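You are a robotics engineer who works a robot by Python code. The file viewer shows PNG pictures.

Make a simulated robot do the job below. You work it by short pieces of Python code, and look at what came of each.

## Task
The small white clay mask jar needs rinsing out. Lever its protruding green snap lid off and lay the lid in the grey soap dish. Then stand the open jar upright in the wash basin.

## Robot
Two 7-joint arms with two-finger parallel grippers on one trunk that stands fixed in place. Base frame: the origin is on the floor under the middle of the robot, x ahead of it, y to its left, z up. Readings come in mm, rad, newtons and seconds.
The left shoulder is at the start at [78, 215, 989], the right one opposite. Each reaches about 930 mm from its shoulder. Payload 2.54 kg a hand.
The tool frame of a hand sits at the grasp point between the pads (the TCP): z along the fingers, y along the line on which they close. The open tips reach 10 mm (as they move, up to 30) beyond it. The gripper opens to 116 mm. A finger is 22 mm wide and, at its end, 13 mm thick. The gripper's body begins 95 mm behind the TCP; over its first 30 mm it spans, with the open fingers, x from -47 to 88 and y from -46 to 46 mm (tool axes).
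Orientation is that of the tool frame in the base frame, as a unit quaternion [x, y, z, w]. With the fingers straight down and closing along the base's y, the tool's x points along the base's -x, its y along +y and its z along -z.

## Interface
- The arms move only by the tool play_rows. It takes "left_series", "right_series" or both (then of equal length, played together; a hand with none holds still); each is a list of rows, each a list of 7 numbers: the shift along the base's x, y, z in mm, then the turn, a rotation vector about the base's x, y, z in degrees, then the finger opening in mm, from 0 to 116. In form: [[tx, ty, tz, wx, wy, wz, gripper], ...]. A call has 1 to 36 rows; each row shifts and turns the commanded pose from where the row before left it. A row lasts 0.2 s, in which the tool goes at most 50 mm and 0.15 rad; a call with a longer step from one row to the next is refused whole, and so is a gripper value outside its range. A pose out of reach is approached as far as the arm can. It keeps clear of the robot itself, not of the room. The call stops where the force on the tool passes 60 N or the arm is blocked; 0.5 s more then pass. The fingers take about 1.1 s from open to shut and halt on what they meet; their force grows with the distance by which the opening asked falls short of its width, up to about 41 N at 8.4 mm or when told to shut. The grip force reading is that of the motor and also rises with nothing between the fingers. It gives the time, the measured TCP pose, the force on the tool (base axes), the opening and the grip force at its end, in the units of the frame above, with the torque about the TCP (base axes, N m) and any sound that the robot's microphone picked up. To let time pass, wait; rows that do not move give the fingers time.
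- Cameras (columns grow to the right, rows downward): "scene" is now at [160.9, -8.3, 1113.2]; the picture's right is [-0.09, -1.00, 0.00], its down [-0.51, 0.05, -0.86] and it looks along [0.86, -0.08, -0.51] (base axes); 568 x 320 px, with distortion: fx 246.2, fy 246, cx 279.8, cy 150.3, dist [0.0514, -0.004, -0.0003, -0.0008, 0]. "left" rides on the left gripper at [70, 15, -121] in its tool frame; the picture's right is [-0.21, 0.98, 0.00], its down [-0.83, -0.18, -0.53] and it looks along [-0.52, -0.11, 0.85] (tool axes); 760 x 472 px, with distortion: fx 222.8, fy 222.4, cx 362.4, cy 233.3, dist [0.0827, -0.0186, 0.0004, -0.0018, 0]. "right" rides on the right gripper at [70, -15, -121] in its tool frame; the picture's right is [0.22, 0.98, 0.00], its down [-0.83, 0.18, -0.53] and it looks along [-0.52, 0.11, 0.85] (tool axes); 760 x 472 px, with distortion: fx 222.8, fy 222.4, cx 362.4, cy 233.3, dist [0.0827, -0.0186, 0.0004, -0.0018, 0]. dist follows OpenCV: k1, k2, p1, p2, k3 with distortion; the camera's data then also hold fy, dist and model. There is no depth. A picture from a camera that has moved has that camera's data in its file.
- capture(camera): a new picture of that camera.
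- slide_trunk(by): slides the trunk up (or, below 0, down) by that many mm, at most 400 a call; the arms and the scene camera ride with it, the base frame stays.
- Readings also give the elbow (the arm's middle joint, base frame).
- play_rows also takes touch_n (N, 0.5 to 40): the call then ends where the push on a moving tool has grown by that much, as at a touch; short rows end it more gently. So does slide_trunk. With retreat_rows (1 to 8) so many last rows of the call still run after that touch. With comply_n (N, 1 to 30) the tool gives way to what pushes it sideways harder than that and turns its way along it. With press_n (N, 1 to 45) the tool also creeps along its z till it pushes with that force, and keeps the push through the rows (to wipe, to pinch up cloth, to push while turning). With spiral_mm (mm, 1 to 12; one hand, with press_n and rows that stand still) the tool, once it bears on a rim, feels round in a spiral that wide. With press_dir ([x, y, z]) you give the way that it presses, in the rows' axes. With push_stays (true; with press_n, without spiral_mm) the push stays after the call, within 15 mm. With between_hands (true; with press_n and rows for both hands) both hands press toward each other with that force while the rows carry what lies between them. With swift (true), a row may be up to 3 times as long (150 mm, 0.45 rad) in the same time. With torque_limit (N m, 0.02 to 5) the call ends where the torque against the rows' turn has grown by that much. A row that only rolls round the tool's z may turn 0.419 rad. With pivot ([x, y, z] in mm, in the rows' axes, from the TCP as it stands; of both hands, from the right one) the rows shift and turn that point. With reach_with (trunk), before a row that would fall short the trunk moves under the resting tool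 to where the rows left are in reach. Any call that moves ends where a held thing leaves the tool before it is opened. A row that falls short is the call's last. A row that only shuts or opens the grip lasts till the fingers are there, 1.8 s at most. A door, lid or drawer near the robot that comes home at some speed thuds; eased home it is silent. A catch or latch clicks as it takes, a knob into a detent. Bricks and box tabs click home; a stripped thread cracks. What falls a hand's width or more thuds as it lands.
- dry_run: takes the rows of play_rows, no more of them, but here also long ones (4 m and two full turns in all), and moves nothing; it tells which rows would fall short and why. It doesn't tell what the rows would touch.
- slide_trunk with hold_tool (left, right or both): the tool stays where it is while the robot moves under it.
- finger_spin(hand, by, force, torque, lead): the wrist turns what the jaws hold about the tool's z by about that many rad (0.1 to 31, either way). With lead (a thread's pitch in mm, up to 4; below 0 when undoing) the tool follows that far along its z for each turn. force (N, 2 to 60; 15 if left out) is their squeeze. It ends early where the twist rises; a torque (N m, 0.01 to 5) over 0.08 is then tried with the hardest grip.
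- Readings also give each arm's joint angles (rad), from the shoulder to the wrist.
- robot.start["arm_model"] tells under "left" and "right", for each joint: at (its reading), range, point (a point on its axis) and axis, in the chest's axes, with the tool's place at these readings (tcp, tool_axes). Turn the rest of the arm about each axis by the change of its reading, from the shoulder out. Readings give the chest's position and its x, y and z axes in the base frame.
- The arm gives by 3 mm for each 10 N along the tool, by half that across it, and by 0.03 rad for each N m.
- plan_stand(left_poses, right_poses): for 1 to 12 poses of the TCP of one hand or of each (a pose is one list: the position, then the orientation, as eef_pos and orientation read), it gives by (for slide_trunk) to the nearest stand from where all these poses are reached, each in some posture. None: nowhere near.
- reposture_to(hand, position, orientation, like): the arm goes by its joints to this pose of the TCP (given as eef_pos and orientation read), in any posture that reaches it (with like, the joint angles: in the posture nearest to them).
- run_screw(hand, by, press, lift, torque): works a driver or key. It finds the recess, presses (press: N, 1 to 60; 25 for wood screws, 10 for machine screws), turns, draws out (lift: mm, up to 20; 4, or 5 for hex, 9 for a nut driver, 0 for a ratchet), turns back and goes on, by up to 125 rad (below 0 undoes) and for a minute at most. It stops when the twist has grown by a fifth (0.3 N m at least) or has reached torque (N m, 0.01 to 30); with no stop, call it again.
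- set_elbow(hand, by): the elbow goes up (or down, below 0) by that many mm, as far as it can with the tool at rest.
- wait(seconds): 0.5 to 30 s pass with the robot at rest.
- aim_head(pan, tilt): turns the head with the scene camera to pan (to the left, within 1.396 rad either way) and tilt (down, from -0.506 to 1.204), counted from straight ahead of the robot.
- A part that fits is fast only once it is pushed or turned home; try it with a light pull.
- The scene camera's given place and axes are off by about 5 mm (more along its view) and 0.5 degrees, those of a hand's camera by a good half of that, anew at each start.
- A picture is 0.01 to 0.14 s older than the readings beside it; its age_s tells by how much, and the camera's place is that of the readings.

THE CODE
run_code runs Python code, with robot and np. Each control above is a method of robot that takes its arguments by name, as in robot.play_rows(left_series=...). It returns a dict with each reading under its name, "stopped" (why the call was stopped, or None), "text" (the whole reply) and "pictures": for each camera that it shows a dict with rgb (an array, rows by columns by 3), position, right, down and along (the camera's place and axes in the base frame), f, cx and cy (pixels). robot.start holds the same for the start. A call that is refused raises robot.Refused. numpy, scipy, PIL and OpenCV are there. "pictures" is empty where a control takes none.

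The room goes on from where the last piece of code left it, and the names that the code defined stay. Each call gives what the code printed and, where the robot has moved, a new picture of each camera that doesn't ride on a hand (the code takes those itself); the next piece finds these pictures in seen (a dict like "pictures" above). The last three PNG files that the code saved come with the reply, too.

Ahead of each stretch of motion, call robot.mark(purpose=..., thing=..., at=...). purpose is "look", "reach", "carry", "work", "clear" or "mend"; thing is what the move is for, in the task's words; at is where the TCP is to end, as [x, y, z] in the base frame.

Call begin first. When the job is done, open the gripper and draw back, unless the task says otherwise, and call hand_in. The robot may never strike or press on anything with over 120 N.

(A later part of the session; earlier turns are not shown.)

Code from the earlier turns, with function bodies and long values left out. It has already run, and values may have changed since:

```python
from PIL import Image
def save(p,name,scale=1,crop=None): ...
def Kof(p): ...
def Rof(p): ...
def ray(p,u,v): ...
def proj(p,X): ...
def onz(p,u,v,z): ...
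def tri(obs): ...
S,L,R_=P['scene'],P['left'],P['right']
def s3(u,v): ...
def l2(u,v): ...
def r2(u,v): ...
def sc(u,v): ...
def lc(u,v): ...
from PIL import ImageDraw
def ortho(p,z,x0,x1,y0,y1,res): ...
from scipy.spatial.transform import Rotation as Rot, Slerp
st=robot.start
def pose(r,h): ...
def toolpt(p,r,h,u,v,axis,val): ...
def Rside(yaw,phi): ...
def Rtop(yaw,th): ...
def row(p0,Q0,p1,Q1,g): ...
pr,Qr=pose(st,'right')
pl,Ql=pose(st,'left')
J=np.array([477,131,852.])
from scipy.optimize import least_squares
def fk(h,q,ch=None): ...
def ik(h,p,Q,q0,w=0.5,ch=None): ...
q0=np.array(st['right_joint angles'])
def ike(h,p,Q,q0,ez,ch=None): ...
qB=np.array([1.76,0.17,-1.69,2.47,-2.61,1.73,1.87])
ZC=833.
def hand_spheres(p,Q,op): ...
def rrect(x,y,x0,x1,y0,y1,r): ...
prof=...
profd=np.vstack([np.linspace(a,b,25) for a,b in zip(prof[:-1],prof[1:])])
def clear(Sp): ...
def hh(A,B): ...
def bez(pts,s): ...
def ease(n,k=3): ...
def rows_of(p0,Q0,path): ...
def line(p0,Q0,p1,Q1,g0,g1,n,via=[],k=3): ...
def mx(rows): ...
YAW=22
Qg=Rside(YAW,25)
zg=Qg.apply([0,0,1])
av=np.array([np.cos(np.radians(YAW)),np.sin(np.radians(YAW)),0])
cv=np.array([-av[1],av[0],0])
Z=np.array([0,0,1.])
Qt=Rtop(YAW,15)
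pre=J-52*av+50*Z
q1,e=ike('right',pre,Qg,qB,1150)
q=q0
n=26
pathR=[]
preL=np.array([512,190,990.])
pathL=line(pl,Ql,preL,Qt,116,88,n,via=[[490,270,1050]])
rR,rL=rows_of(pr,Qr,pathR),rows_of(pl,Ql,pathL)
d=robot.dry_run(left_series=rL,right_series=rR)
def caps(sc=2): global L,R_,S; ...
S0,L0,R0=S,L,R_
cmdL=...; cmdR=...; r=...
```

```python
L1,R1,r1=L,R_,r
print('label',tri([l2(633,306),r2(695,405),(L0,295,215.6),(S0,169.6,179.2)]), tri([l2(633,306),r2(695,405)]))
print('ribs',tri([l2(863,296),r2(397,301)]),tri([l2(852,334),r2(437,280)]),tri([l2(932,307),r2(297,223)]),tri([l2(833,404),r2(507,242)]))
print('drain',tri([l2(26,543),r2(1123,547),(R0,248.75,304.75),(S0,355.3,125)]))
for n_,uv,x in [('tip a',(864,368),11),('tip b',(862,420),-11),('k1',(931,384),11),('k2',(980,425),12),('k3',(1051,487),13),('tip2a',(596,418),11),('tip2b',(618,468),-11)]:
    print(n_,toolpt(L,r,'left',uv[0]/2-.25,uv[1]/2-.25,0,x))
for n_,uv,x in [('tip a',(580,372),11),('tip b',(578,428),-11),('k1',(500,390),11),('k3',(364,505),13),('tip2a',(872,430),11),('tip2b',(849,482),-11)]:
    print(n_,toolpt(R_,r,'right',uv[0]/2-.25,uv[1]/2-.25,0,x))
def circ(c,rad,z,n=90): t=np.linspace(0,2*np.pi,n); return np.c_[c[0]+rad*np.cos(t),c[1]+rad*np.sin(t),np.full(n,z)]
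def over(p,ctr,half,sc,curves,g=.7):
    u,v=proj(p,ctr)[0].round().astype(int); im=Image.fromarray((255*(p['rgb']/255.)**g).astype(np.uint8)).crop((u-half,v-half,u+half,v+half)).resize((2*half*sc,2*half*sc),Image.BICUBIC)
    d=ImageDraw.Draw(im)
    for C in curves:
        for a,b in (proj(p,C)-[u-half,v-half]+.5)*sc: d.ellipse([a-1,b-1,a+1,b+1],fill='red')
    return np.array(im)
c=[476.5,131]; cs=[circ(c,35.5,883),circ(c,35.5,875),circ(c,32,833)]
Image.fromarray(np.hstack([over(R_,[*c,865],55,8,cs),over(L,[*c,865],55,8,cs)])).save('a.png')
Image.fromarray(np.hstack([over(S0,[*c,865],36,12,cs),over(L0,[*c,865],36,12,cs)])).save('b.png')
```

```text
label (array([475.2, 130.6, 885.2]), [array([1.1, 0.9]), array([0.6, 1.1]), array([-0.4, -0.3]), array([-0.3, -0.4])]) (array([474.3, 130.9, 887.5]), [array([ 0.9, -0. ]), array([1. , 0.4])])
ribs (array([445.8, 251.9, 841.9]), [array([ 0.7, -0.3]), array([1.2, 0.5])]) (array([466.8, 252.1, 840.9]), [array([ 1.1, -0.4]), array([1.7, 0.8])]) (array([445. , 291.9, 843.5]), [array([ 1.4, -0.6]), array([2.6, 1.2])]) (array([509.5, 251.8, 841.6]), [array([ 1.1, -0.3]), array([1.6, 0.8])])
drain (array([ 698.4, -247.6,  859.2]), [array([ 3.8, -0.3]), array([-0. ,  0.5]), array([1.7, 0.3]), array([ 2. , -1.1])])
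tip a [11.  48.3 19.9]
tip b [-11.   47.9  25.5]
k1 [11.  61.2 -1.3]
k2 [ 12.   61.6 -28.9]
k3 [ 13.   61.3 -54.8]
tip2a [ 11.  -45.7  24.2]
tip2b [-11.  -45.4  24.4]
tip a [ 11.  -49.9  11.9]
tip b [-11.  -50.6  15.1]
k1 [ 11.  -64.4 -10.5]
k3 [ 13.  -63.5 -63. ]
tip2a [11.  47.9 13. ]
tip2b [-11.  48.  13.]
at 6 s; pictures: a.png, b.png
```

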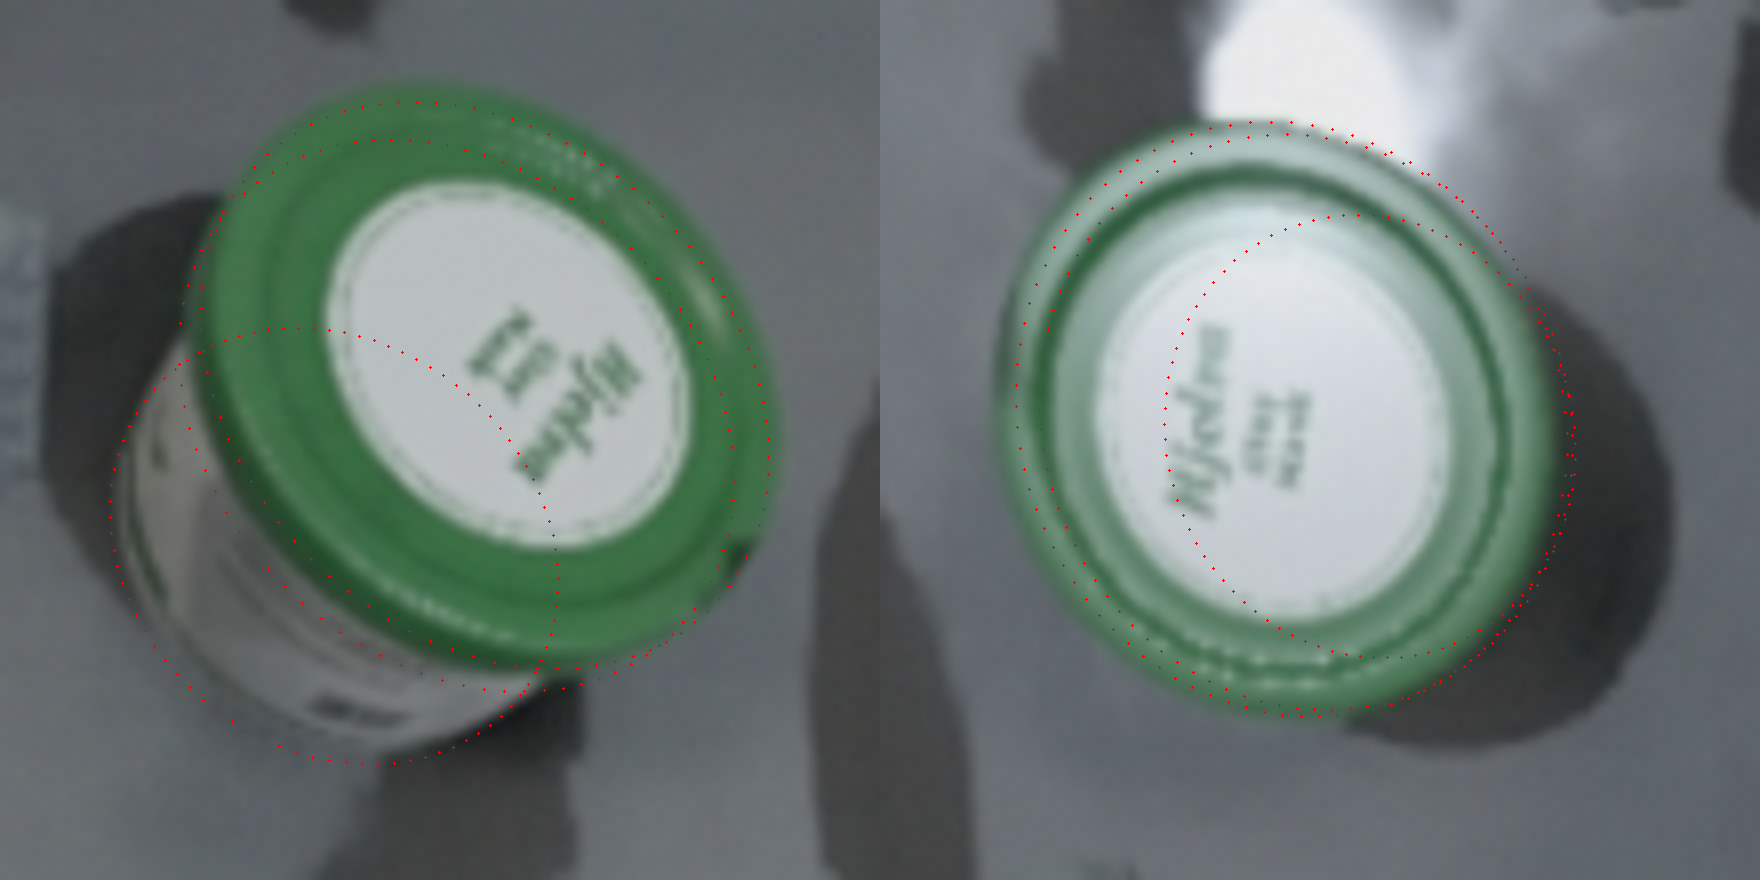

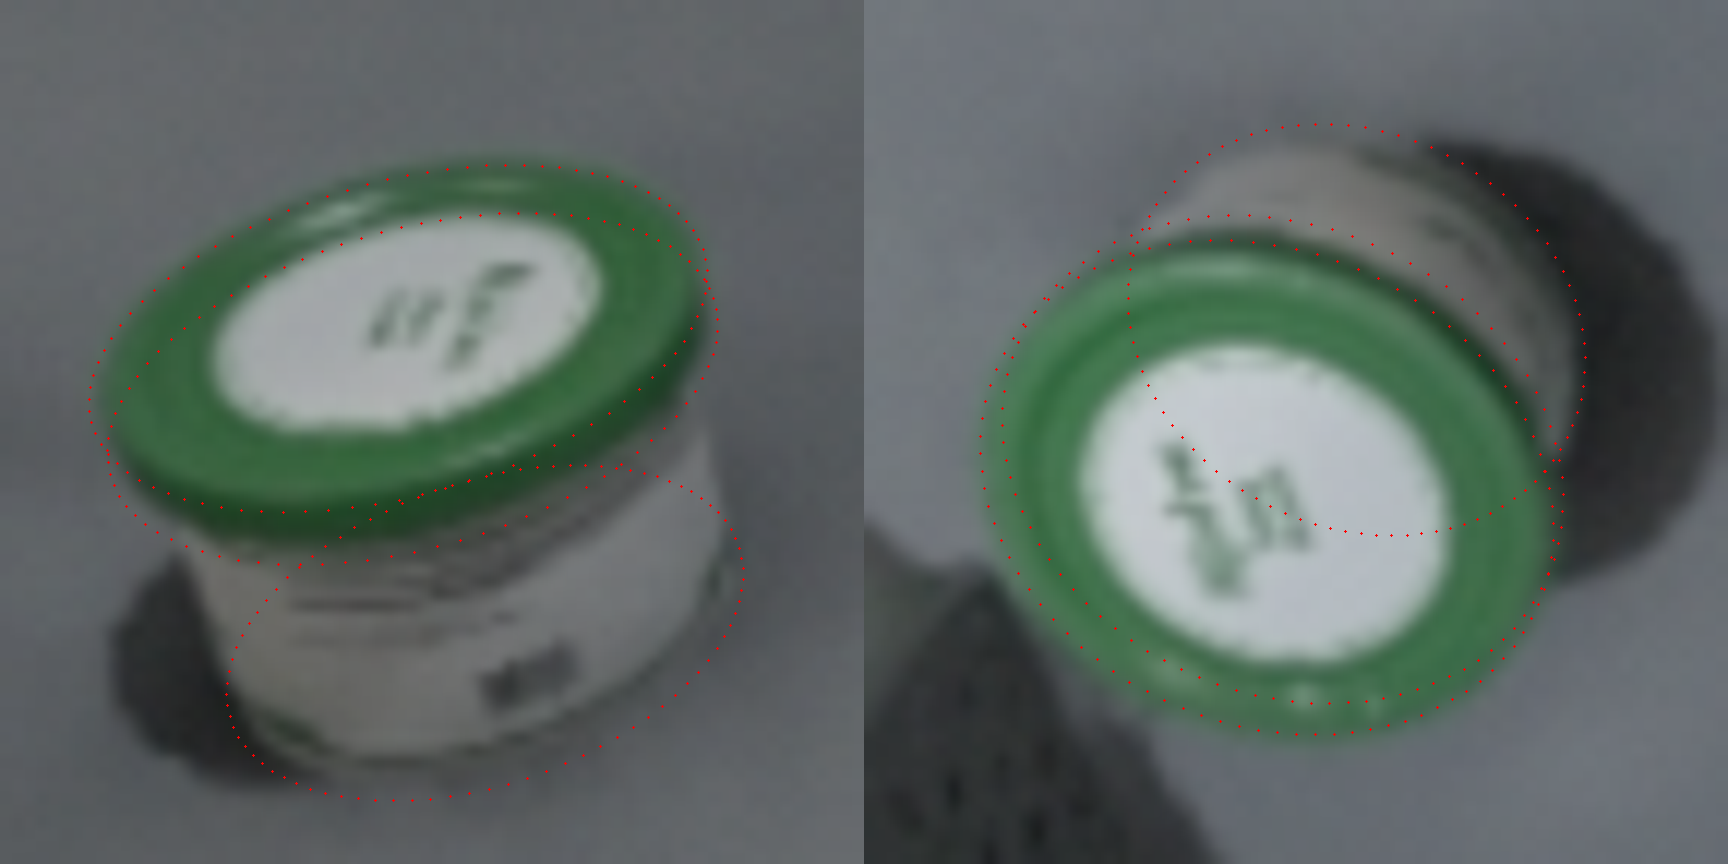

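```python
from scipy.ndimage import map_coordinates, gaussian_filter1d
views={'S0':(S0,'scene',st),'L0':(L0,'left',st),'R0':(R0,'right',st),'L1':(L1,'left',r1),'R1':(R1,'right',r1)}
def px(name,u,v): k=3 if name[0]=='S' else 2; return ((u+.5)/k-.5,(v+.5)/k-.5)
KN=[('L0','left',1,[(1016,391),(1090,440),(1218,520)]),('L0','left',-1,[(464,495),(402,564),(318,655)]),
('R0','right',-1,[(434,399),(358,452),(228,537)]),('R0','right',1,[(985,503),(1046,569),(1138,675)]),
('L1','left',1,[(931,384),(980,425),(1051,487)]),('L1','left',-1,[(534,463),(492,514),(435,591)]),
('L1','right',1,[(365,162),(298,50)]),('L1','right',-1,[(742,110),(741,14)]),
('R1','right',-1,[(500,390),(448,434),(364,505)]),('R1','right',1,[(940,477),(983,533),(1047,614)]),
('R1','left',-1,[(944,109)]),('S0','right',-1,[(1485,102)]),('S0','right',1,[(765,125)])]
TP=[('L0','left',1,11,(919,370)),('L0','left',1,-11,(919,432)),('L0','left',-1,11,(541,445)),('R0','right',-1,11,(535,372)),('R0','right',-1,-11,(535,432)),('R0','right',1,11,(910,449)),('R0','right',1,-11,(882,502)),
('L1','left',-1,11,(596,418)),('L1','left',-1,-11,(618,468)),('R1','right',-1,11,(580,372)),('R1','right',1,11,(872,430)),('R1','right',1,-11,(849,482)),('S0','right',-1,11,(1372,250)),('S0','right',-1,-11,(1305,224))]
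PT={'drain':[('L1',26,543),('R1',1123,547),('R0',498,610),('S0',1067,376)],
'rib1':[('L1',863,296),('R1',397,301),('L0',738,344),('S0',248,668)],
'rib1b':[('L1',932,307),('R1',297,223),('L0',788,332),('S0',150,677)],
'rib4':[('L1',833,404),('R1',507,242),('L0',750,415),('S0',318,579)]}
def label_edge(p,c0):
    im=p['rgb'].astype(float); g=im[...,0]; out=[]
    for t in np.linspace(0,2*np.pi,36,endpoint=False):
        rr=np.linspace(19.5,26,60); uv=proj(p,np.c_[c0[0]+rr*np.cos(t),c0[1]+rr*np.sin(t),np.full(60,c0[2])])
        v=map_coordinates(g,[uv[:,1],uv[:,0]],order=3); i=np.argmin(np.gradient(v)); out.append(uv[i])
    return np.array(out)
LE={k:label_edge(views[k][0],onz(views[k][0],*uv,885)) for k,uv in [('S0',(169.6,179.2)),('L0',(295,215.6)),('R1',px('R',695,405)),('L1',px('L',633,306))]}
EDGE=[('S0',0,810),('S0',380,767),('S0',920,719),('L0',0,405),('L0',620,285),('L0',920,209),('R0',650,359),('R0',900,411),('L1',980,195),('L1',1300,245),('R1',630,655),('R1',280,412)]
def adj(p,o):
    q=dict(p); Rm=Rof(p); u,_,vt=np.linalg.svd(Rm); Rm=u@vt
    q['position']=p['position']+Rm.T@o[:3]; R2=Rot.from_rotvec(np.radians(o[3:])).as_matrix()@Rm; q['right'],q['down'],q['along']=R2; return q
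def ext(op,Lk,y0): f=lambda o: np.sqrt(max(Lk**2-(o/2-y0)**2,1)); return f(op)-f(116)
def unpack(x):
    return dict(scene=x[0:6],left=x[6:12],right=x[12:18],kn=x[18:27].reshape(3,3),Lk=x[27],y0=x[28],d0=x[29],tz=x[30],lab=x[31:35],edge=x[35:38],pts=x[38:].reshape(-1,3))
def res(x,verb=False):
    U=unpack(x); V={k:adj(v[0],U[v[1]]) for k,v in views.items()}; o=[]
    o+=list(U['scene']/[4,4,6,.4,.4,.4]*.6)+list(U['left']/[2,2,3,.25,.25,.25]*.6)+list(U['right']/[2,2,3,.25,.25,.25]*.6)+[(U['tz']-10)/1,(U['Lk']-55)/15,(U['y0']-15)/15]
    for k,h,s,uvs in KN:
        rd=views[k][2]; t,Q=pose(rd,h); op=rd[h+'_opening']
        for i,uv in enumerate(uvs):
            a=U['kn'][i]; e=proj(V[k],t+Q.apply([a[0],s*(op/2+a[1]),a[2]+ext(op,U['Lk'],U['y0'])]))[0]-px(k,*uv); o+=list(e)
            if verb and np.abs(e).max()>1: print(k,h,s,i,e)
    for k,h,s,xx,uv in TP:
        rd=views[k][2]; t,Q=pose(rd,h); op=rd[h+'_opening']
        e=proj(V[k],t+Q.apply([xx,s*(op/2+U['d0']),U['tz']+ext(op,U['Lk'],U['y0'])]))[0]-px(k,*uv); o+=list(e*.7)
        if verb and np.abs(e).max()>1: print('tip',k,h,s,xx,e)
    for X,(n_,ob) in zip(U['pts'],PT.items()):
        for k,u,v in ob:
            e=proj(V[k],X)[0]-px(k,u,v); o+=list(e*.8)
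            if verb and np.abs(e).max()>1: print(n_,k,e)
    for k,E in LE.items():
        W=np.array([onz(V[k],u,v,U['lab'][2]) for u,v in E]); dd=np.linalg.norm(W[:,:2]-U['lab'][:2],axis=1)-U['lab'][3]
        o+=list(dd*230/np.linalg.norm(V[k]['position']-U['lab'][:3])*.6)
        if verb: print(k,dd.mean().round(2),dd.std().round(2))
    for k,u,v in EDGE:
        W=onz(V[k],*px(k,u,v),U['edge'][1]); o.append((W[0]-U['edge'][0]-U['edge'][2]*W[1]/1000)*.35)
    return np.array(o)
x0=np.r_[np.zeros(18),11,16,-15,12,16,-42,13,16,-68,55,15,2,10,476,131,885,22,387,835,0,705,-250,855,446,252,840,446,292,840,509,252,840]
sol=least_squares(res,x0,loss='soft_l1',f_scale=.8); U=unpack(sol.x); res(sol.x,True)
for k,v in U.items(): print(k,v)
print('sd',unpack(np.sqrt(np.diag(np.linalg.inv(sol.jac.T@sol.jac)))*.6))
print([(o,round(U['tz']+ext(o,U['Lk'],U['y0']),1)) for o in (96,88,80,70,60)])
```

```text
L0 left 1 0 [-1.02 -0.21]
L0 left 1 2 [-1.35 -0.37]
L0 left -1 1 [ 0.46 -2.17]
L0 left -1 2 [-1.93  1.3 ]
R0 right -1 0 [-0.12  2.25]
R0 right -1 1 [-0.67  1.6 ]
R0 right -1 2 [0.04 2.02]
R0 right 1 0 [-0.23  2.84]
R0 right 1 1 [-1.55  2.82]
R0 right 1 2 [-3.99 -0.12]
L1 left 1 0 [1.11 0.34]
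L1 left 1 2 [2.4  0.61]
L1 right -1 1 [ 0.8  -2.74]
R1 right -1 0 [ 1.05 -0.58]
R1 right -1 1 [ 0.63 -1.09]
R1 right -1 2 [ 0.24 -2.88]
R1 right 1 0 [-0.06 -1.08]
R1 right 1 1 [ 0.91 -1.65]
R1 right 1 2 [ 1.79 -1.53]
R1 left -1 0 [ 0.79 -1.09]
tip L0 left 1 11 [-0.64 -3.29]
tip L0 left 1 -11 [-1.35 -1.35]
tip L0 left -1 11 [-0.17 -2.86]
tip R0 right -1 11 [-1.97  1.17]
tip R0 right -1 -11 [-1.58  3.79]
tip R0 right 1 11 [-1.45  1.05]
tip R0 right 1 -11 [-1.28  1.14]
tip L1 left -1 11 [-0.32 -1.27]
tip R1 right -1 11 [-0.17 -3.96]
tip R1 right 1 11 [ 0.62 -2.51]
tip R1 right 1 -11 [ 0.14 -2.05]
tip S0 right -1 11 [-0.45 -1.01]
drain R1 [0.11 1.23]
drain R0 [-0.14  1.48]
S0 -0.22 0.44
L0 -0.13 0.61
R1 -0.18 0.13
L1 1.07 1.87
scene [-0.38 -1.25 -0.86 -0.02 -0.27 -0.29]
left [-1.62  0.58  6.01  0.22 -0.17 -0.01]
right [ 0.72 -1.5   7.19  0.05 -0.11  0.1 ]
kn [[ 11.37  12.46 -17.36]
 [ 11.64  13.08 -41.4 ]
 [ 11.14  14.4  -64.43]]
Lk 71.0715146277697
y0 6.105886347381392
d0 0.7093686373802047
tz 9.84638205284342
lab [479.25 130.29 884.62  22.37]
edge [388.96 832.23   7.46]
pts [[ 700.72 -247.03  856.46]
 [ 450.17  250.53  838.5 ]
 [ 449.23  290.69  839.74]
 [ 512.61  249.77  839.82]]
sd {'scene': array([0.64, 0.78, 0.75, 0.16, 0.11, 0.14]), 'left': array([0.29, 0.48, 0.81, 0.12, 0.1 , 0.07]), 'right': array([0.37, 0.5 , 0.79, 0.15, 0.12, 0.11]), 'kn': array([[0.43, 0.29, 0.57],
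       [0.51, 0.34, 0.63],
       [0.83, 0.74, 0.9 ]]), 'Lk': np.float64(12.789013692716779), 'y0': np.float64(8.28596765947335), 'd0': np.float64(0.34579083648826725), 'tz': np.float64(0.4543192776811128), 'lab': array([0.44, 0.25, 0.69, 0.12]), 'edge': array([1.02, 1.84, 3.07]), 'pts': array([[1.87, 2.12, 1.83],
       [0.68, 0.75, 1.41],
       [0.64, 0.88, 1.34],
       [1.02, 0.86, 1.63]])}
[(96, np.float64(18.7)), (88, np.float64(21.4)), (80, np.float64(23.8)), (70, np.float64(26.2)), (60, np.float64(28.2))]
at 6 s; pictures: none, as the robot has not moved
```

```python
for k,(p,h,rd) in views.items():
    if h!='scene':
        t,Q=pose(rd,h); print(k,Q.inv().apply(p['position']-t),np.array2string(Q.inv().apply(p['along']),precision=4), fk(h,rd[h+'_joint angles'])[0]-t)
def res2(y,verb=False):
    dv=y[-12:].reshape(4,3); A=dict(st); B=dict(r1)
    A['left_eef_pos']=np.array(st['left_eef_pos'])+dv[0]; A['right_eef_pos']=np.array(st['right_eef_pos'])+dv[1]
    B['left_eef_pos']=np.array(r1['left_eef_pos'])+dv[2]; B['right_eef_pos']=np.array(r1['right_eef_pos'])+dv[3]
    for k in list(views): views[k]=(views[k][0],views[k][1],A if k[1]=='0' else B)
    return np.r_[res(y[:-12],verb),y[-12:]/.8*.6]
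LE['L1']=np.array([px('L',*uv) for uv in [(587.5,303),(676,310),(636,357),(600,338),(664,343)]])
sol=least_squares(res2,np.r_[sol.x,np.zeros(12)],loss='soft_l1',f_scale=.8); U=unpack(sol.x[:-12]); res2(sol.x,True)
for k,v in U.items(): print(k,v)
print(sol.x[-12:].reshape(4,3))
print([(o,round(U['tz']+ext(o,U['Lk'],U['y0']),1)) for o in (96,88,80,70,60)])
```

```text
L0 [  70.5   15.8 -121.4] [-0.5232 -0.1142  0.8444] [0.98 1.3  0.29]
R0 [  71.87  -16.14 -122.2 ] [-0.5213  0.1179  0.8452] [ 0.77 -0.41 -0.34]
L1 [  70.57   15.3  -121.74] [-0.521  -0.1166  0.8455] [ 0.95  0.56 -1.48]
R1 [  69.9   -16.35 -123.38] [-0.5225  0.1147  0.8449] [ 0.36 -0.44 -0.7 ]
L0 left -1 1 [ 2.02 -2.08]
L0 left -1 2 [-0.73  1.59]
R0 right 1 0 [1.78 0.86]
R0 right 1 2 [-0.63 -1.42]
L1 right -1 1 [ 0.58 -2.02]
tip L0 left 1 11 [ 0.06 -1.75]
tip L0 left -1 11 [ 1.06 -1.64]
tip R0 right -1 11 [-1.56  0.23]
tip R0 right -1 -11 [-1.1   2.69]
tip R1 right -1 11 [-0.81 -1.98]
tip S0 right -1 11 [-1.09 -0.77]
S0 -0.12 0.46
L0 -0.02 0.45
R1 0.04 0.15
L1 -0.09 0.65
scene [-1.25 -1.04 -3.24 -0.01 -0.45 -0.33]
left [-0.88  1.33  4.36  0.04 -0.17  0.02]
right [ 1.02 -1.88  5.32  0.25 -0.    0.07]
kn [[ 12.3   12.85 -18.09]
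 [ 12.13  13.75 -41.88]
 [ 12.1   14.52 -65.73]]
Lk 56.14124222844835
y0 15.778620780190382
d0 1.254317243090236
tz 9.610249871533847
lab [479.51 130.58 884.    22.39]
edge [388.34 832.35   5.93]
pts [[ 701.85 -249.49  855.96]
 [ 449.39  251.32  838.75]
 [ 448.45  291.54  840.17]
 [ 512.2   250.58  839.74]]
[[ 1.04  1.13  0.24]
 [-1.08  0.26  0.3 ]
 [ 0.5   0.7  -0.53]
 [-0.83 -0.37 -0.53]]
[(96, np.float64(18.6)), (88, np.float64(21.1)), (80, np.float64(23.3)), (70, np.float64(25.4)), (60, np.float64(26.9))]
at 6 s; pictures: none, as the robot has not moved
```

```python
V={k:adj(v[0],U[v[1]]) for k,v in views.items()}
c=[479.5,130.6]; cs=[circ(c,35,883),circ(c,35,878),circ(c,30,835)]
Image.fromarray(np.hstack([over(V['R1'],[*c,865],54,8,cs),over(V['S0'],[*c,865],36,12,cs)])).save('a.png')
def hand_e(op): return ext(op,U['Lk'],U['y0'])
Jc=np.array([478.5,130.6,854.]); G=Jc-13*zg
pathR=line(cmdR[0],cmdR[1],G,Qg,96,96,12,via=[[440,120,885]])
for a in pathR:
    A=hand_spheres(*a); dj=np.hypot(np.maximum(np.hypot(A[:,0]-Jc[0],A[:,1]-Jc[1])-35,0),np.maximum(A[:,2]-886,0))-A[:,3]
    print(a[0].round(),clear(A),dj.min().round(),hh(A,hand_spheres(*cmdL)))
rR=rows_of(cmdR[0],cmdR[1],pathR); print(mx(rR)); print(robot.dry_run(right_series=rR)['text'])
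```

```text
[433. 118. 930.] [ 19.  64. 275.] 31.0 81
[434. 118. 923.] [ 17.  59. 273.] 29.0 83
[436. 119. 915.] [ 15.  51. 271.] 26.0 86
[439. 119. 906.] [ 16.  45. 268.] 25.0 90
[442. 120. 898.] [ 17.  38. 265.] 22.0 95
[445. 121. 891.] [ 18.  33. 262.] 17.0 99
[449. 122. 883.] [ 19.  27. 258.] 14.0 104
[453. 123. 877.] [ 20.  23. 254.] 13.0 109
[457. 124. 871.] [ 22.  18. 250.] 13.0 113
[462. 125. 865.] [ 23.  14. 246.] 13.0 110
[466. 126. 861.] [ 23.  12. 243.] 13.0 107
[468. 126. 859.] [ 23.  11. 241.] 14.0 105
(np.float64(9.2), np.float64(0.035))
every row is in reach
at 6 s; pictures: scene, a.png
```

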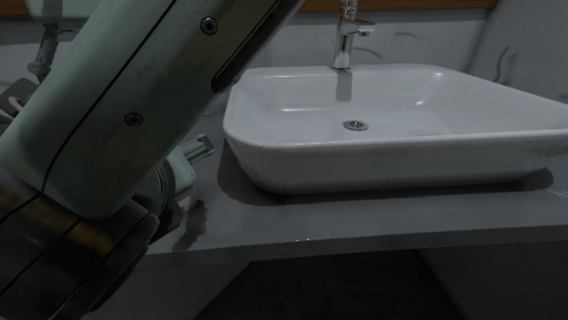

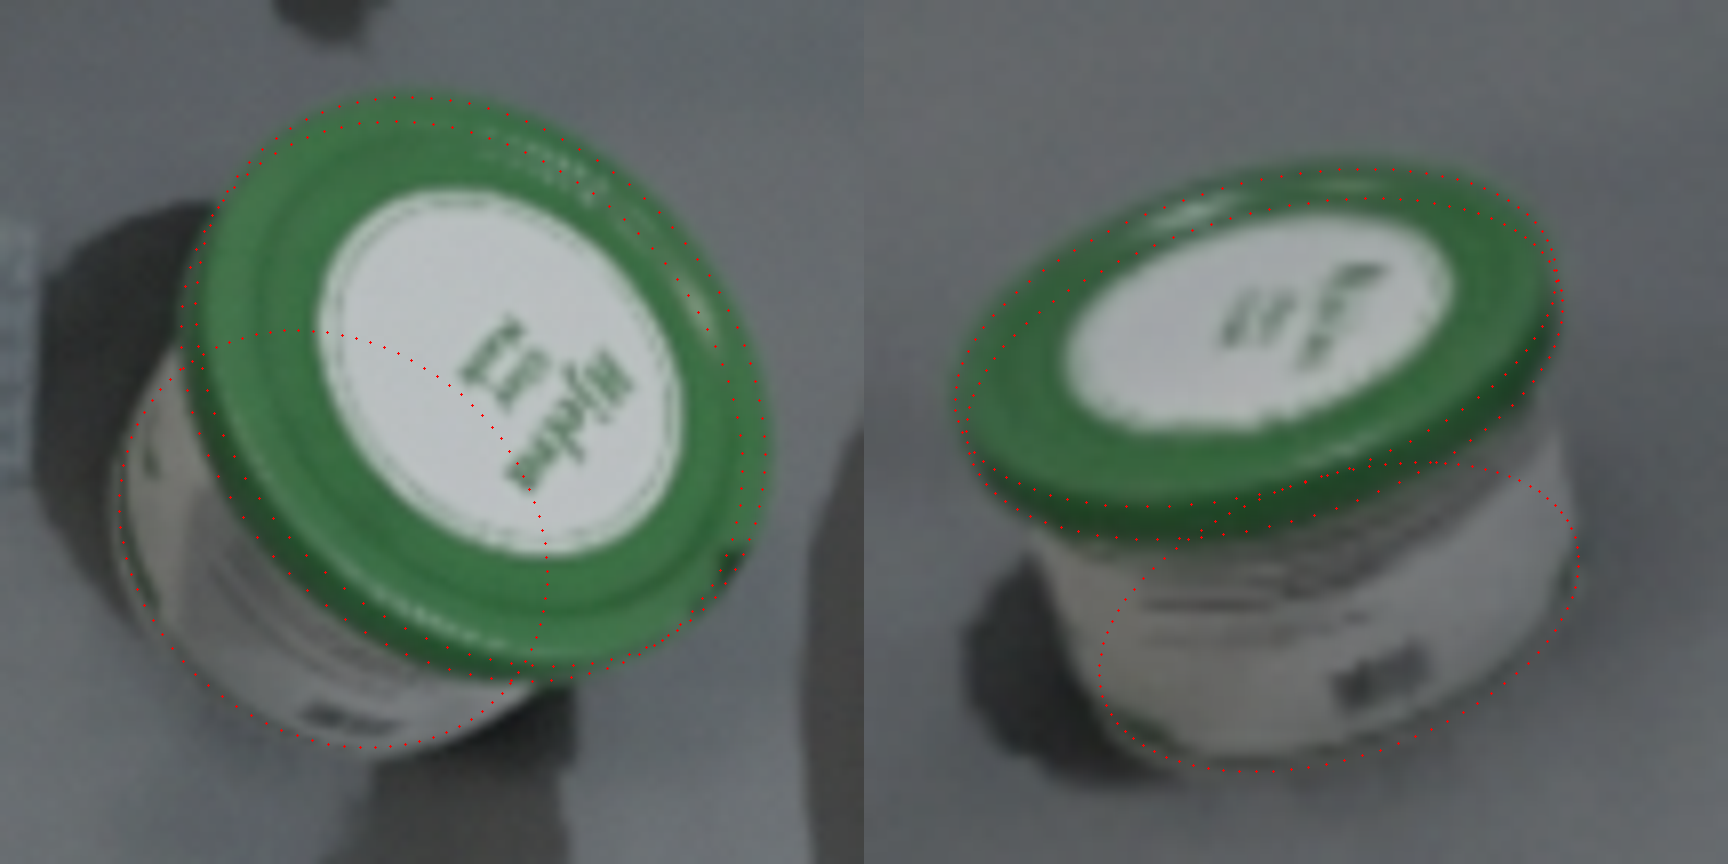

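```python
Jc=np.array([478.5,130.6,854.5]); G=Jc-14.5*zg
zt=Qt.apply([0,0,1]); Lc=np.array([478.5,130.6,881.]); GL=Lc-19*zt; HL=GL-28*zt
pathR=line(cmdR[0],cmdR[1],G,Qg,96,88,12,via=[[440,120,885]])
pathL=line(cmdL[0],cmdL[1],HL,Qt,88,88,12,via=[[500,145,975]])
print([hh(hand_spheres(*a),hand_spheres(*b)) for a,b in zip(pathR,pathL)],hh(hand_spheres(G,Qg,61)[16:],hand_spheres(GL,Qt,70)))
rR=rows_of(cmdR[0],cmdR[1],pathR)+[[0,0,0,0,0,0,45]]; rL=rows_of(cmdL[0],cmdL[1],pathL)+[[0,0,0,0,0,0,88]]
d=robot.dry_run(left_series=rL,right_series=rR); print(d['text'])
if d['text'].startswith('every'):
    robot.mark(purpose='reach',thing='clay mask jar',at=G.round().tolist())
    r=robot.play_rows(left_series=rL,right_series=rR); print(r['text'])
    cmdR=(G,Qg,45); cmdL=pathL[-1]; caps()
```

```text
[76, 72, 68, 64, 61, 58, 55, 51, 46, 41, 38, 36] 37
every row is in reach
time: 9.3
left_eef_pos: [489.1, 135.6, 928.4]
left_orientation: [-0.19, 0.973, -0.024, -0.126]
left_force: [-0.3, -0.2, -0.8]
left_ft_torque: [-0.01, -0.02, 0.02]
left_opening: 87.7
left_gripper_force: 0.1
left_joint angles: [-0.869, 2.524, 1.065, 1.644, 2.365, -1.576, 1.234]
left_elbow: [311.4, 402.9, 1173.4]
right_eef_pos: [466.0, 123.7, 860.3]
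right_orientation: [0.829, 0.16, 0.527, -0.101]
right_force: [-0.4, -1.3, 1.0]
right_ft_torque: [0.0, 0.02, 0.0]
right_opening: 62.2
right_gripper_force: 40.6
right_joint angles: [2.288, -0.075, -2.101, 2.281, -2.468, 1.278, 2.375]
right_elbow: [345.0, -170.4, 1210.4]
left joints allow a turn about the tool's z of: [4.363, -1.745]
right joints allow a turn about the tool's z of: [1.396, -0.698]
trunk travel left (down, up): [-226.0, 63.0]
chest position: [48.8, 0.4, 988.8]
chest axes: [[1.0, 0.0, 0.0], [0.0, 1.0, 0.0], [0.0, 0.0, 1.0]]
head pan, tilt: [-0.089, 0.534]
at 9 s; pictures: scene, l.png, r.png
```

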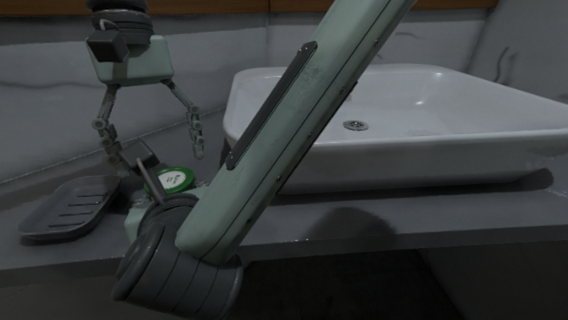

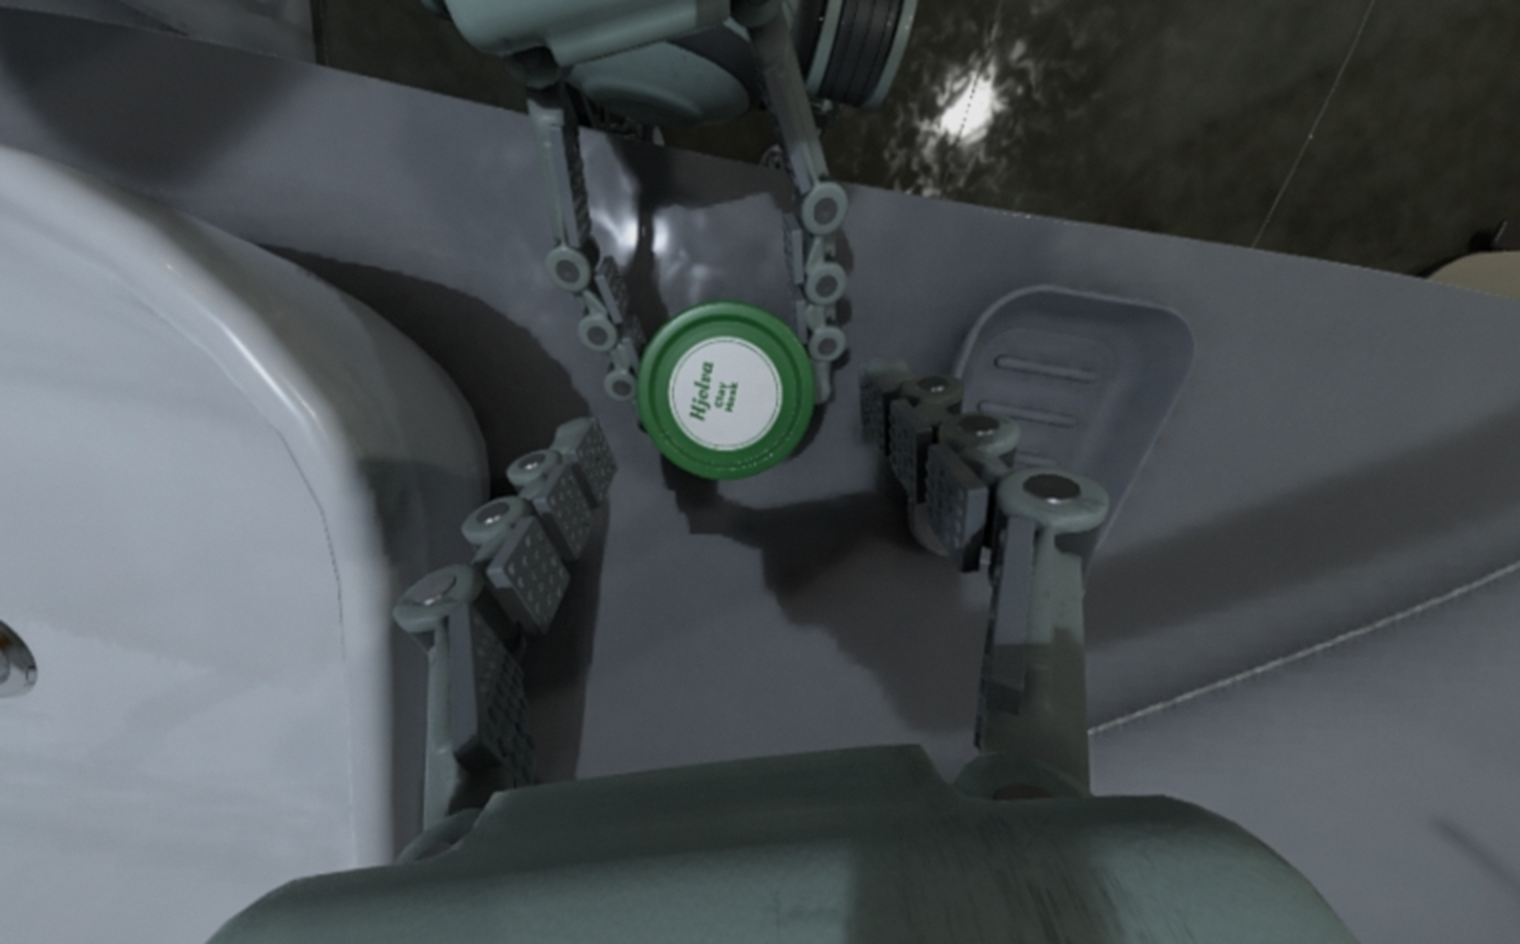

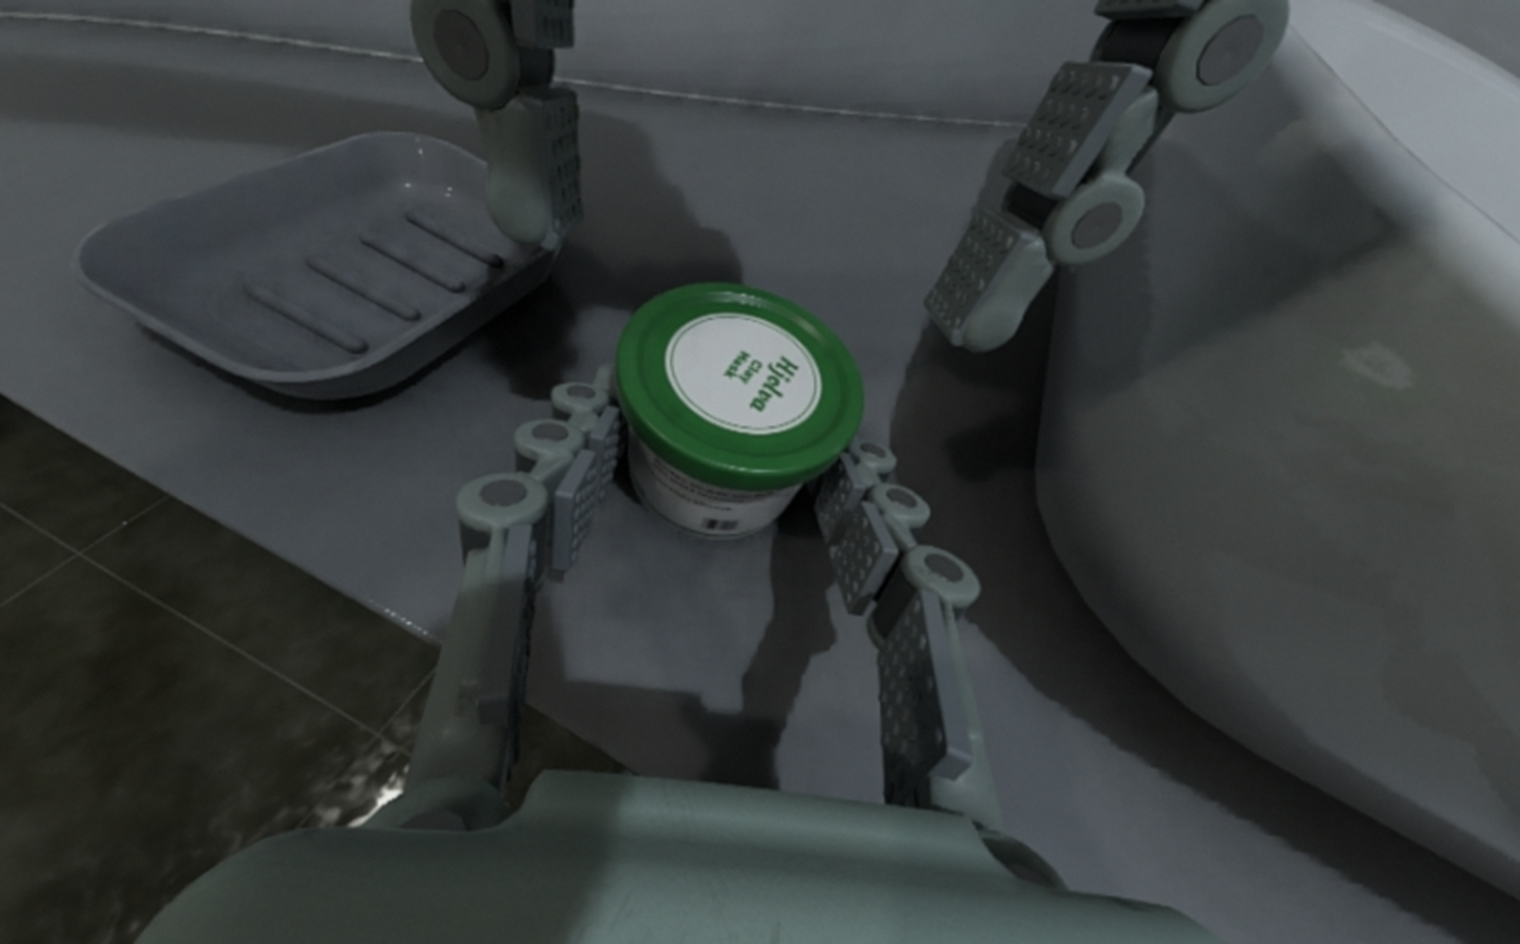

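```python
L2,R2,rr2=L,R_,r
def la(u,v): return (adj(L,U['left']),*px('L',u,v))
def ra(u,v): return (adj(R_,U['right']),*px('R',u,v))
def acz(X): X=np.array(X)-[478.5,130.6,0]; return np.array([X@av,X@cv,X[2]]).round(1)
def fitlabel(pics,c0):
    E=[label_edge(p,onz(p,*uv,c0[2])) for p,uv in pics]
    def f(x): return np.concatenate([np.linalg.norm(np.array([onz(p,u,v,x[2])[:2] for u,v in e])-x[:2],axis=1)-x[3] for (p,_),e in zip(pics,E)])
    s=least_squares(f,[*c0,22.4],loss='soft_l1',f_scale=.3); return s.x,[k.mean().round(2) for k in np.split(s.fun,len(E))],s.fun.std()
x,m,sd=fitlabel([(la(0,0)[0],px('L',725,393)),(ra(0,0)[0],px('R',742,372))],[479,130,884]); print(x,m,sd,acz(x[:3]))
print(fitlabel([(L,px('L',725,393)),(R_,px('R',742,372))],[479,130,884]))
for n_,a,b in [('L-y tip near',(596,418),(955,342)),('L-y tip far',(618,468),(924,304)),('L+y tip near',(864,366),(555,240)),('L+y far',(862,420),(582,217)),('L k1-',(534,463),(1097,224)),('L k1+',(931,384),(461,44)),('R k1',(620,386),(873,451)),('R k1',(828,343),(578,392)),('R k3',(567,270),(944,568)),('R k3',(825,208),(503,492))]:
    X,e=tri([la(*a),ra(*b)]); h='left' if n_[0]=='L' else 'right'; t,Q=pose(r,h); print(n_,acz(X),Q.inv().apply(X-t),e)
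print(acz(HL),acz(r['left_eef_pos']),acz(GL))
```

```text
[480.06 129.85 884.17  22.23] [np.float64(0.06), np.float64(-0.09)] 0.7232189433695261 [  1.2  -1.3 884.2]
(array([477.55, 129.88, 886.02,  22.61]), [np.float64(-0.09), np.float64(0.02)], np.float64(0.6661214457376972))
L-y tip near [ -4.  -44.6 910.2] [ 10.61 -45.22  21.56] [array([-2.3, -0.4]), array([-3.5, -0.8])]
L-y tip far [ 16.6 -43.9 904.5] [-10.7  -44.6   21.84] [array([-1.7, -0.1]), array([-2.3, -0.5])]
L+y tip near [ -2.6  45.8 911.1] [ 9.37 45.16 20.41] [array([-2.5,  1. ]), array([-4.2, -1.2])]
L+y far [ 16.   45.  905.7] [-10.03  44.28  20.89] [array([-1.7,  0.6]), array([-2.6, -0.8])]
L k1- [  2.1 -56.  936.2] [ 11.38 -56.6   -5.14] [array([-2.1, -0.4]), array([-3.7, -0.3])]
L k1+ [  2.   57.  936.7] [11.39 56.36 -5.52] [array([-1.9,  0.9]), array([-3.7, -1.7])]
R k1 [ -9.8 -44.2 872.6] [13.03 42.45 -1.07] [array([-0.9, -0.1]), array([-1.2, -0.4])]
R k1 [ -9.2  42.4 872. ] [ 12.7  -44.14  -0.6 ] [array([-1.3,  0.5]), array([-2.1, -0.3])]
R k3 [-52.6 -44.5 893.4] [ 13.66  42.99 -48.7 ] [array([-1.3, -0.5]), array([-2.3, -1. ])]
R k3 [-52.   43.3 892. ] [ 12.64 -44.87 -47.83] [array([-1.8,  1.1]), array([-3.8, -0.1])]
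[ 12.2   0.  926.4] [ 11.7   0.7 928.4] [  4.9  -0.  899.4]
at 9 s; pictures: none, as the robot has not moved
```

```python
GL=HL-6.5*av-1.5*cv-28.5*Z
pathL=line(cmdL[0],cmdL[1],GL,Qt,88,82,5,k=2)
rL=rows_of(cmdL[0],cmdL[1],pathL)+[[0,0,0,0,0,0,55]]
robot.mark(purpose='reach',thing='green snap lid',at=GL.round().tolist())
r=robot.play_rows(left_series=rL); print(r['text']); cmdL=(GL,Qt,55); caps()
```

```text
time: 11.5
left_eef_pos: [483.8, 132.4, 900.3]
left_orientation: [-0.19, 0.973, -0.028, -0.128]
left_force: [0.4, 0.1, -0.3]
left_ft_torque: [-0.01, 0.02, 0.02]
left_opening: 71.5
left_gripper_force: 41.1
left_joint angles: [-0.895, 2.513, 1.042, 1.7, 2.342, -1.506, 1.246]
left_elbow: [314.1, 405.4, 1164.0]
right_eef_pos: [465.9, 123.8, 860.3]
right_orientation: [0.828, 0.16, 0.528, -0.101]
right_force: [-0.1, 0.1, 1.3]
right_ft_torque: [0.04, 0.02, 0.0]
right_opening: 62.2
right_gripper_force: 41.4
right_joint angles: [2.288, -0.075, -2.101, 2.281, -2.468, 1.278, 2.375]
right_elbow: [348.0, -170.6, 1207.6]
left joints allow a turn about the tool's z of: [4.363, -1.745]
trunk travel left (down, up): [-226.0, 63.0]
chest position: [48.8, 0.4, 988.8]
chest axes: [[1.0, 0.0, 0.0001], [0.0, 1.0, 0.0], [-0.0001, 0.0, 1.0]]
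head pan, tilt: [-0.089, 0.534]
at 12 s; pictures: scene, l.png, r.png
```

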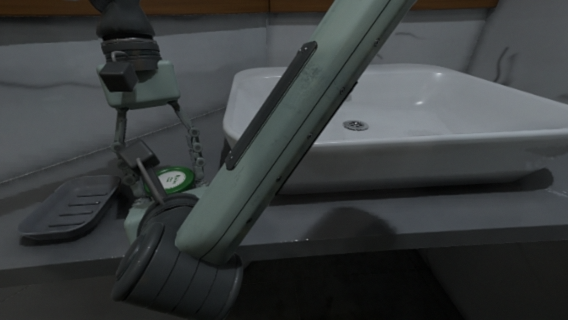

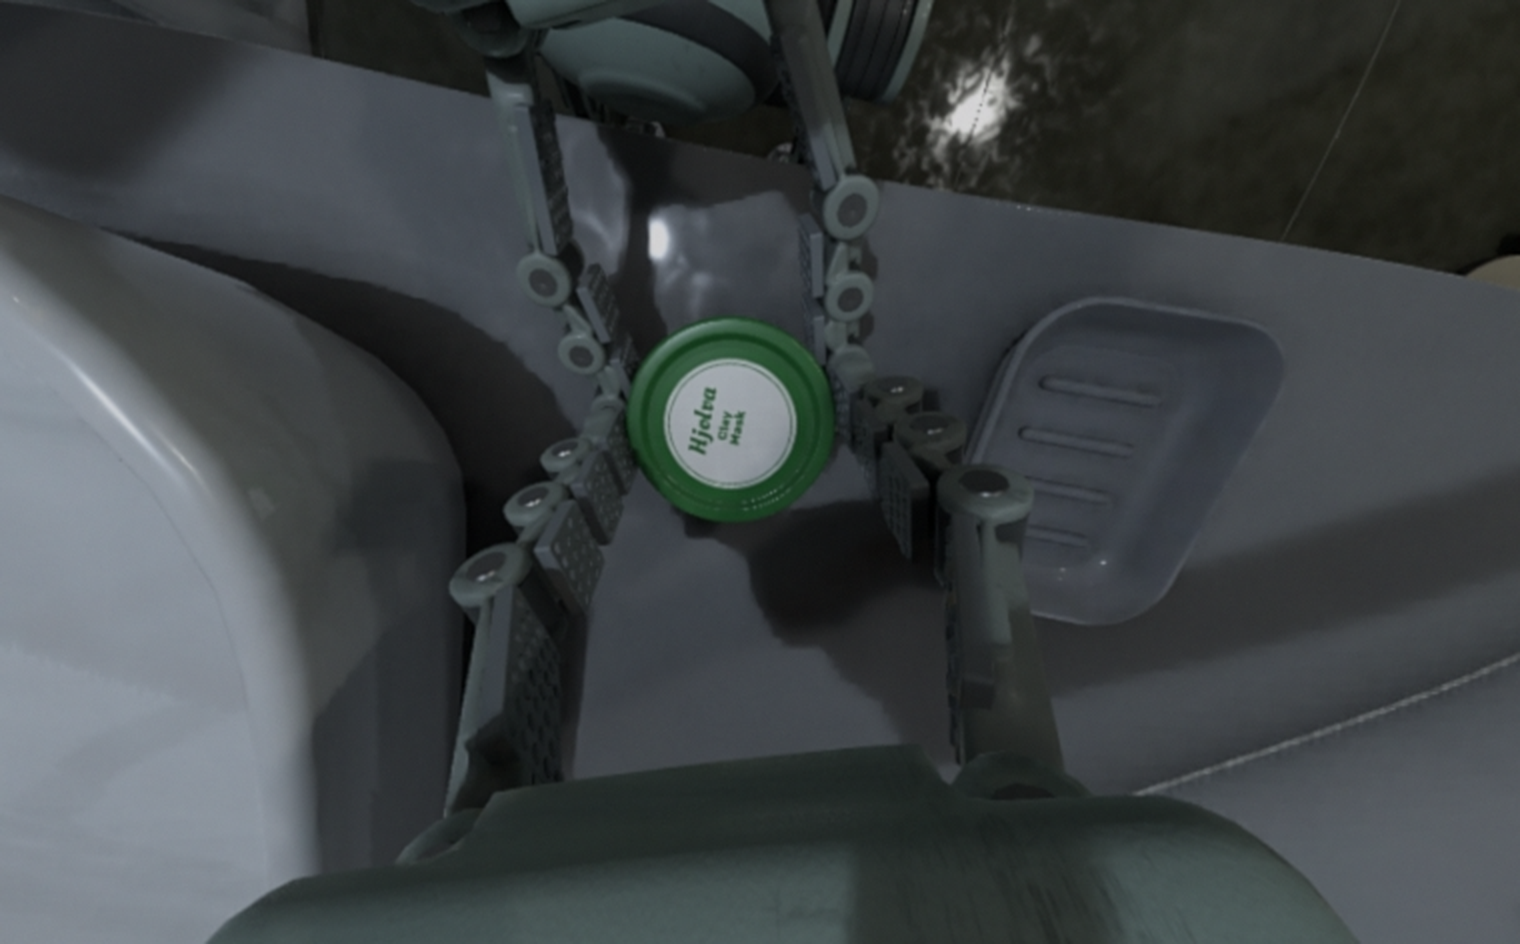

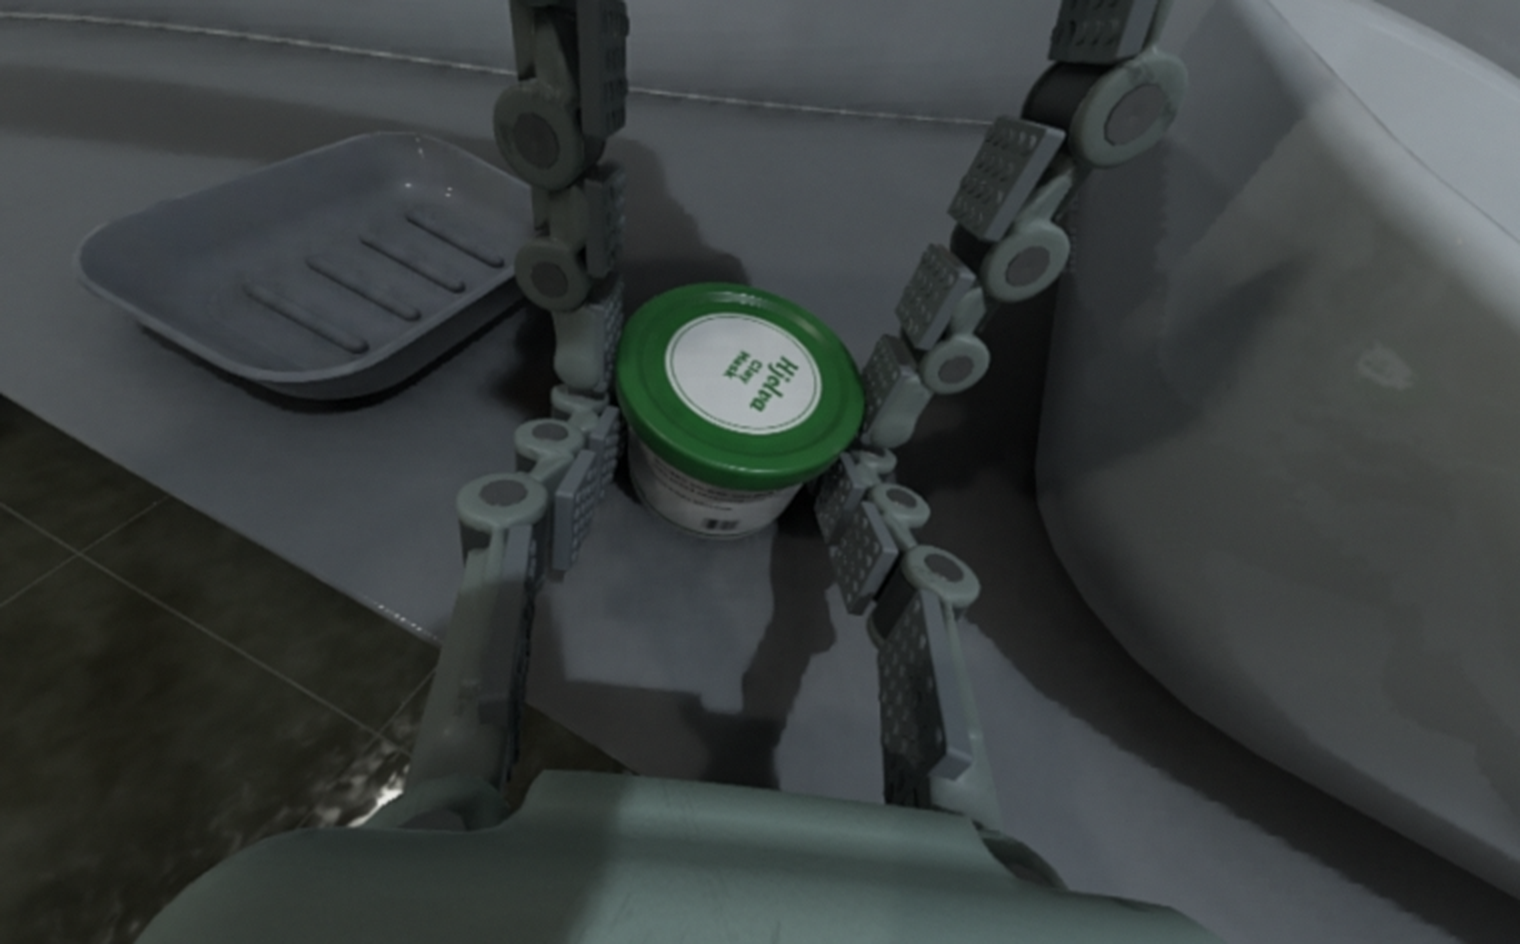

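```python
L3,R3,rr3=L,R_,r
LC=np.array([478.5,130.6,881.])+1*av-1*cv
piv=LC+33*cv
lid_in_tool=Qt.inv().apply(LC-GL)
def lever(ang,up):
    D=Rot.from_rotvec(-av*np.radians(ang)); return (piv+D.apply(GL-piv)+up*Z,D*Qt,55)
pathL=[lever(12*s,2*s) for s in ease(10,2)]
rL=rows_of(cmdL[0],cmdL[1],pathL)
d=robot.dry_run(left_series=rL); print(d['text'],hh(hand_spheres(G,Qg,61)[16:],hand_spheres(*pathL[-1])))
if d['text'].startswith('every'):
    robot.mark(purpose='work',thing='green snap lid',at=pathL[-1][0].round().tolist())
    r=robot.play_rows(left_series=rL); print(r['text']); cmdL=pathL[-1]; print(cmdL[0],cmdL[1].as_quat().tolist()); caps()
```

```text
every row is in reach 40
time: 13.7
left_eef_pos: [482.0, 137.0, 908.5]
left_orientation: [-0.173, 0.971, -0.126, -0.108]
left_force: [0.0, -0.7, 0.3]
left_ft_torque: [0.03, 0.01, 0.01]
left_opening: 71.5
left_gripper_force: 41.3
left_joint angles: [-0.888, 2.363, 1.073, 1.78, 2.349, -1.391, 1.176]
left_elbow: [286.4, 447.2, 1144.4]
right_eef_pos: [466.5, 124.9, 860.8]
right_orientation: [0.828, 0.159, 0.528, -0.103]
right_force: [1.1, -1.4, 3.6]
right_ft_torque: [0.12, -0.04, -0.02]
right_opening: 62.2
right_gripper_force: 41.3
right_joint angles: [2.286, -0.072, -2.103, 2.283, -2.475, 1.278, 2.379]
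right_elbow: [346.6, -172.9, 1210.7]
left joints allow a turn about the tool's z of: [4.189, -2.094]
trunk travel left (down, up): [-226.0, 63.0]
chest position: [48.7, 0.4, 988.8]
chest axes: [[1.0, -0.0001, 0.0002], [0.0001, 1.0, 0.0], [-0.0002, 0.0, 1.0]]
head pan, tilt: [-0.089, 0.534]
heard: pop
[482.72 135.27 906.49] [-0.17474723972272996, 0.9705011164058609, -0.1264992917666906, -0.10765182045274596]
at 14 s; pictures: scene, l.png, r.png
```

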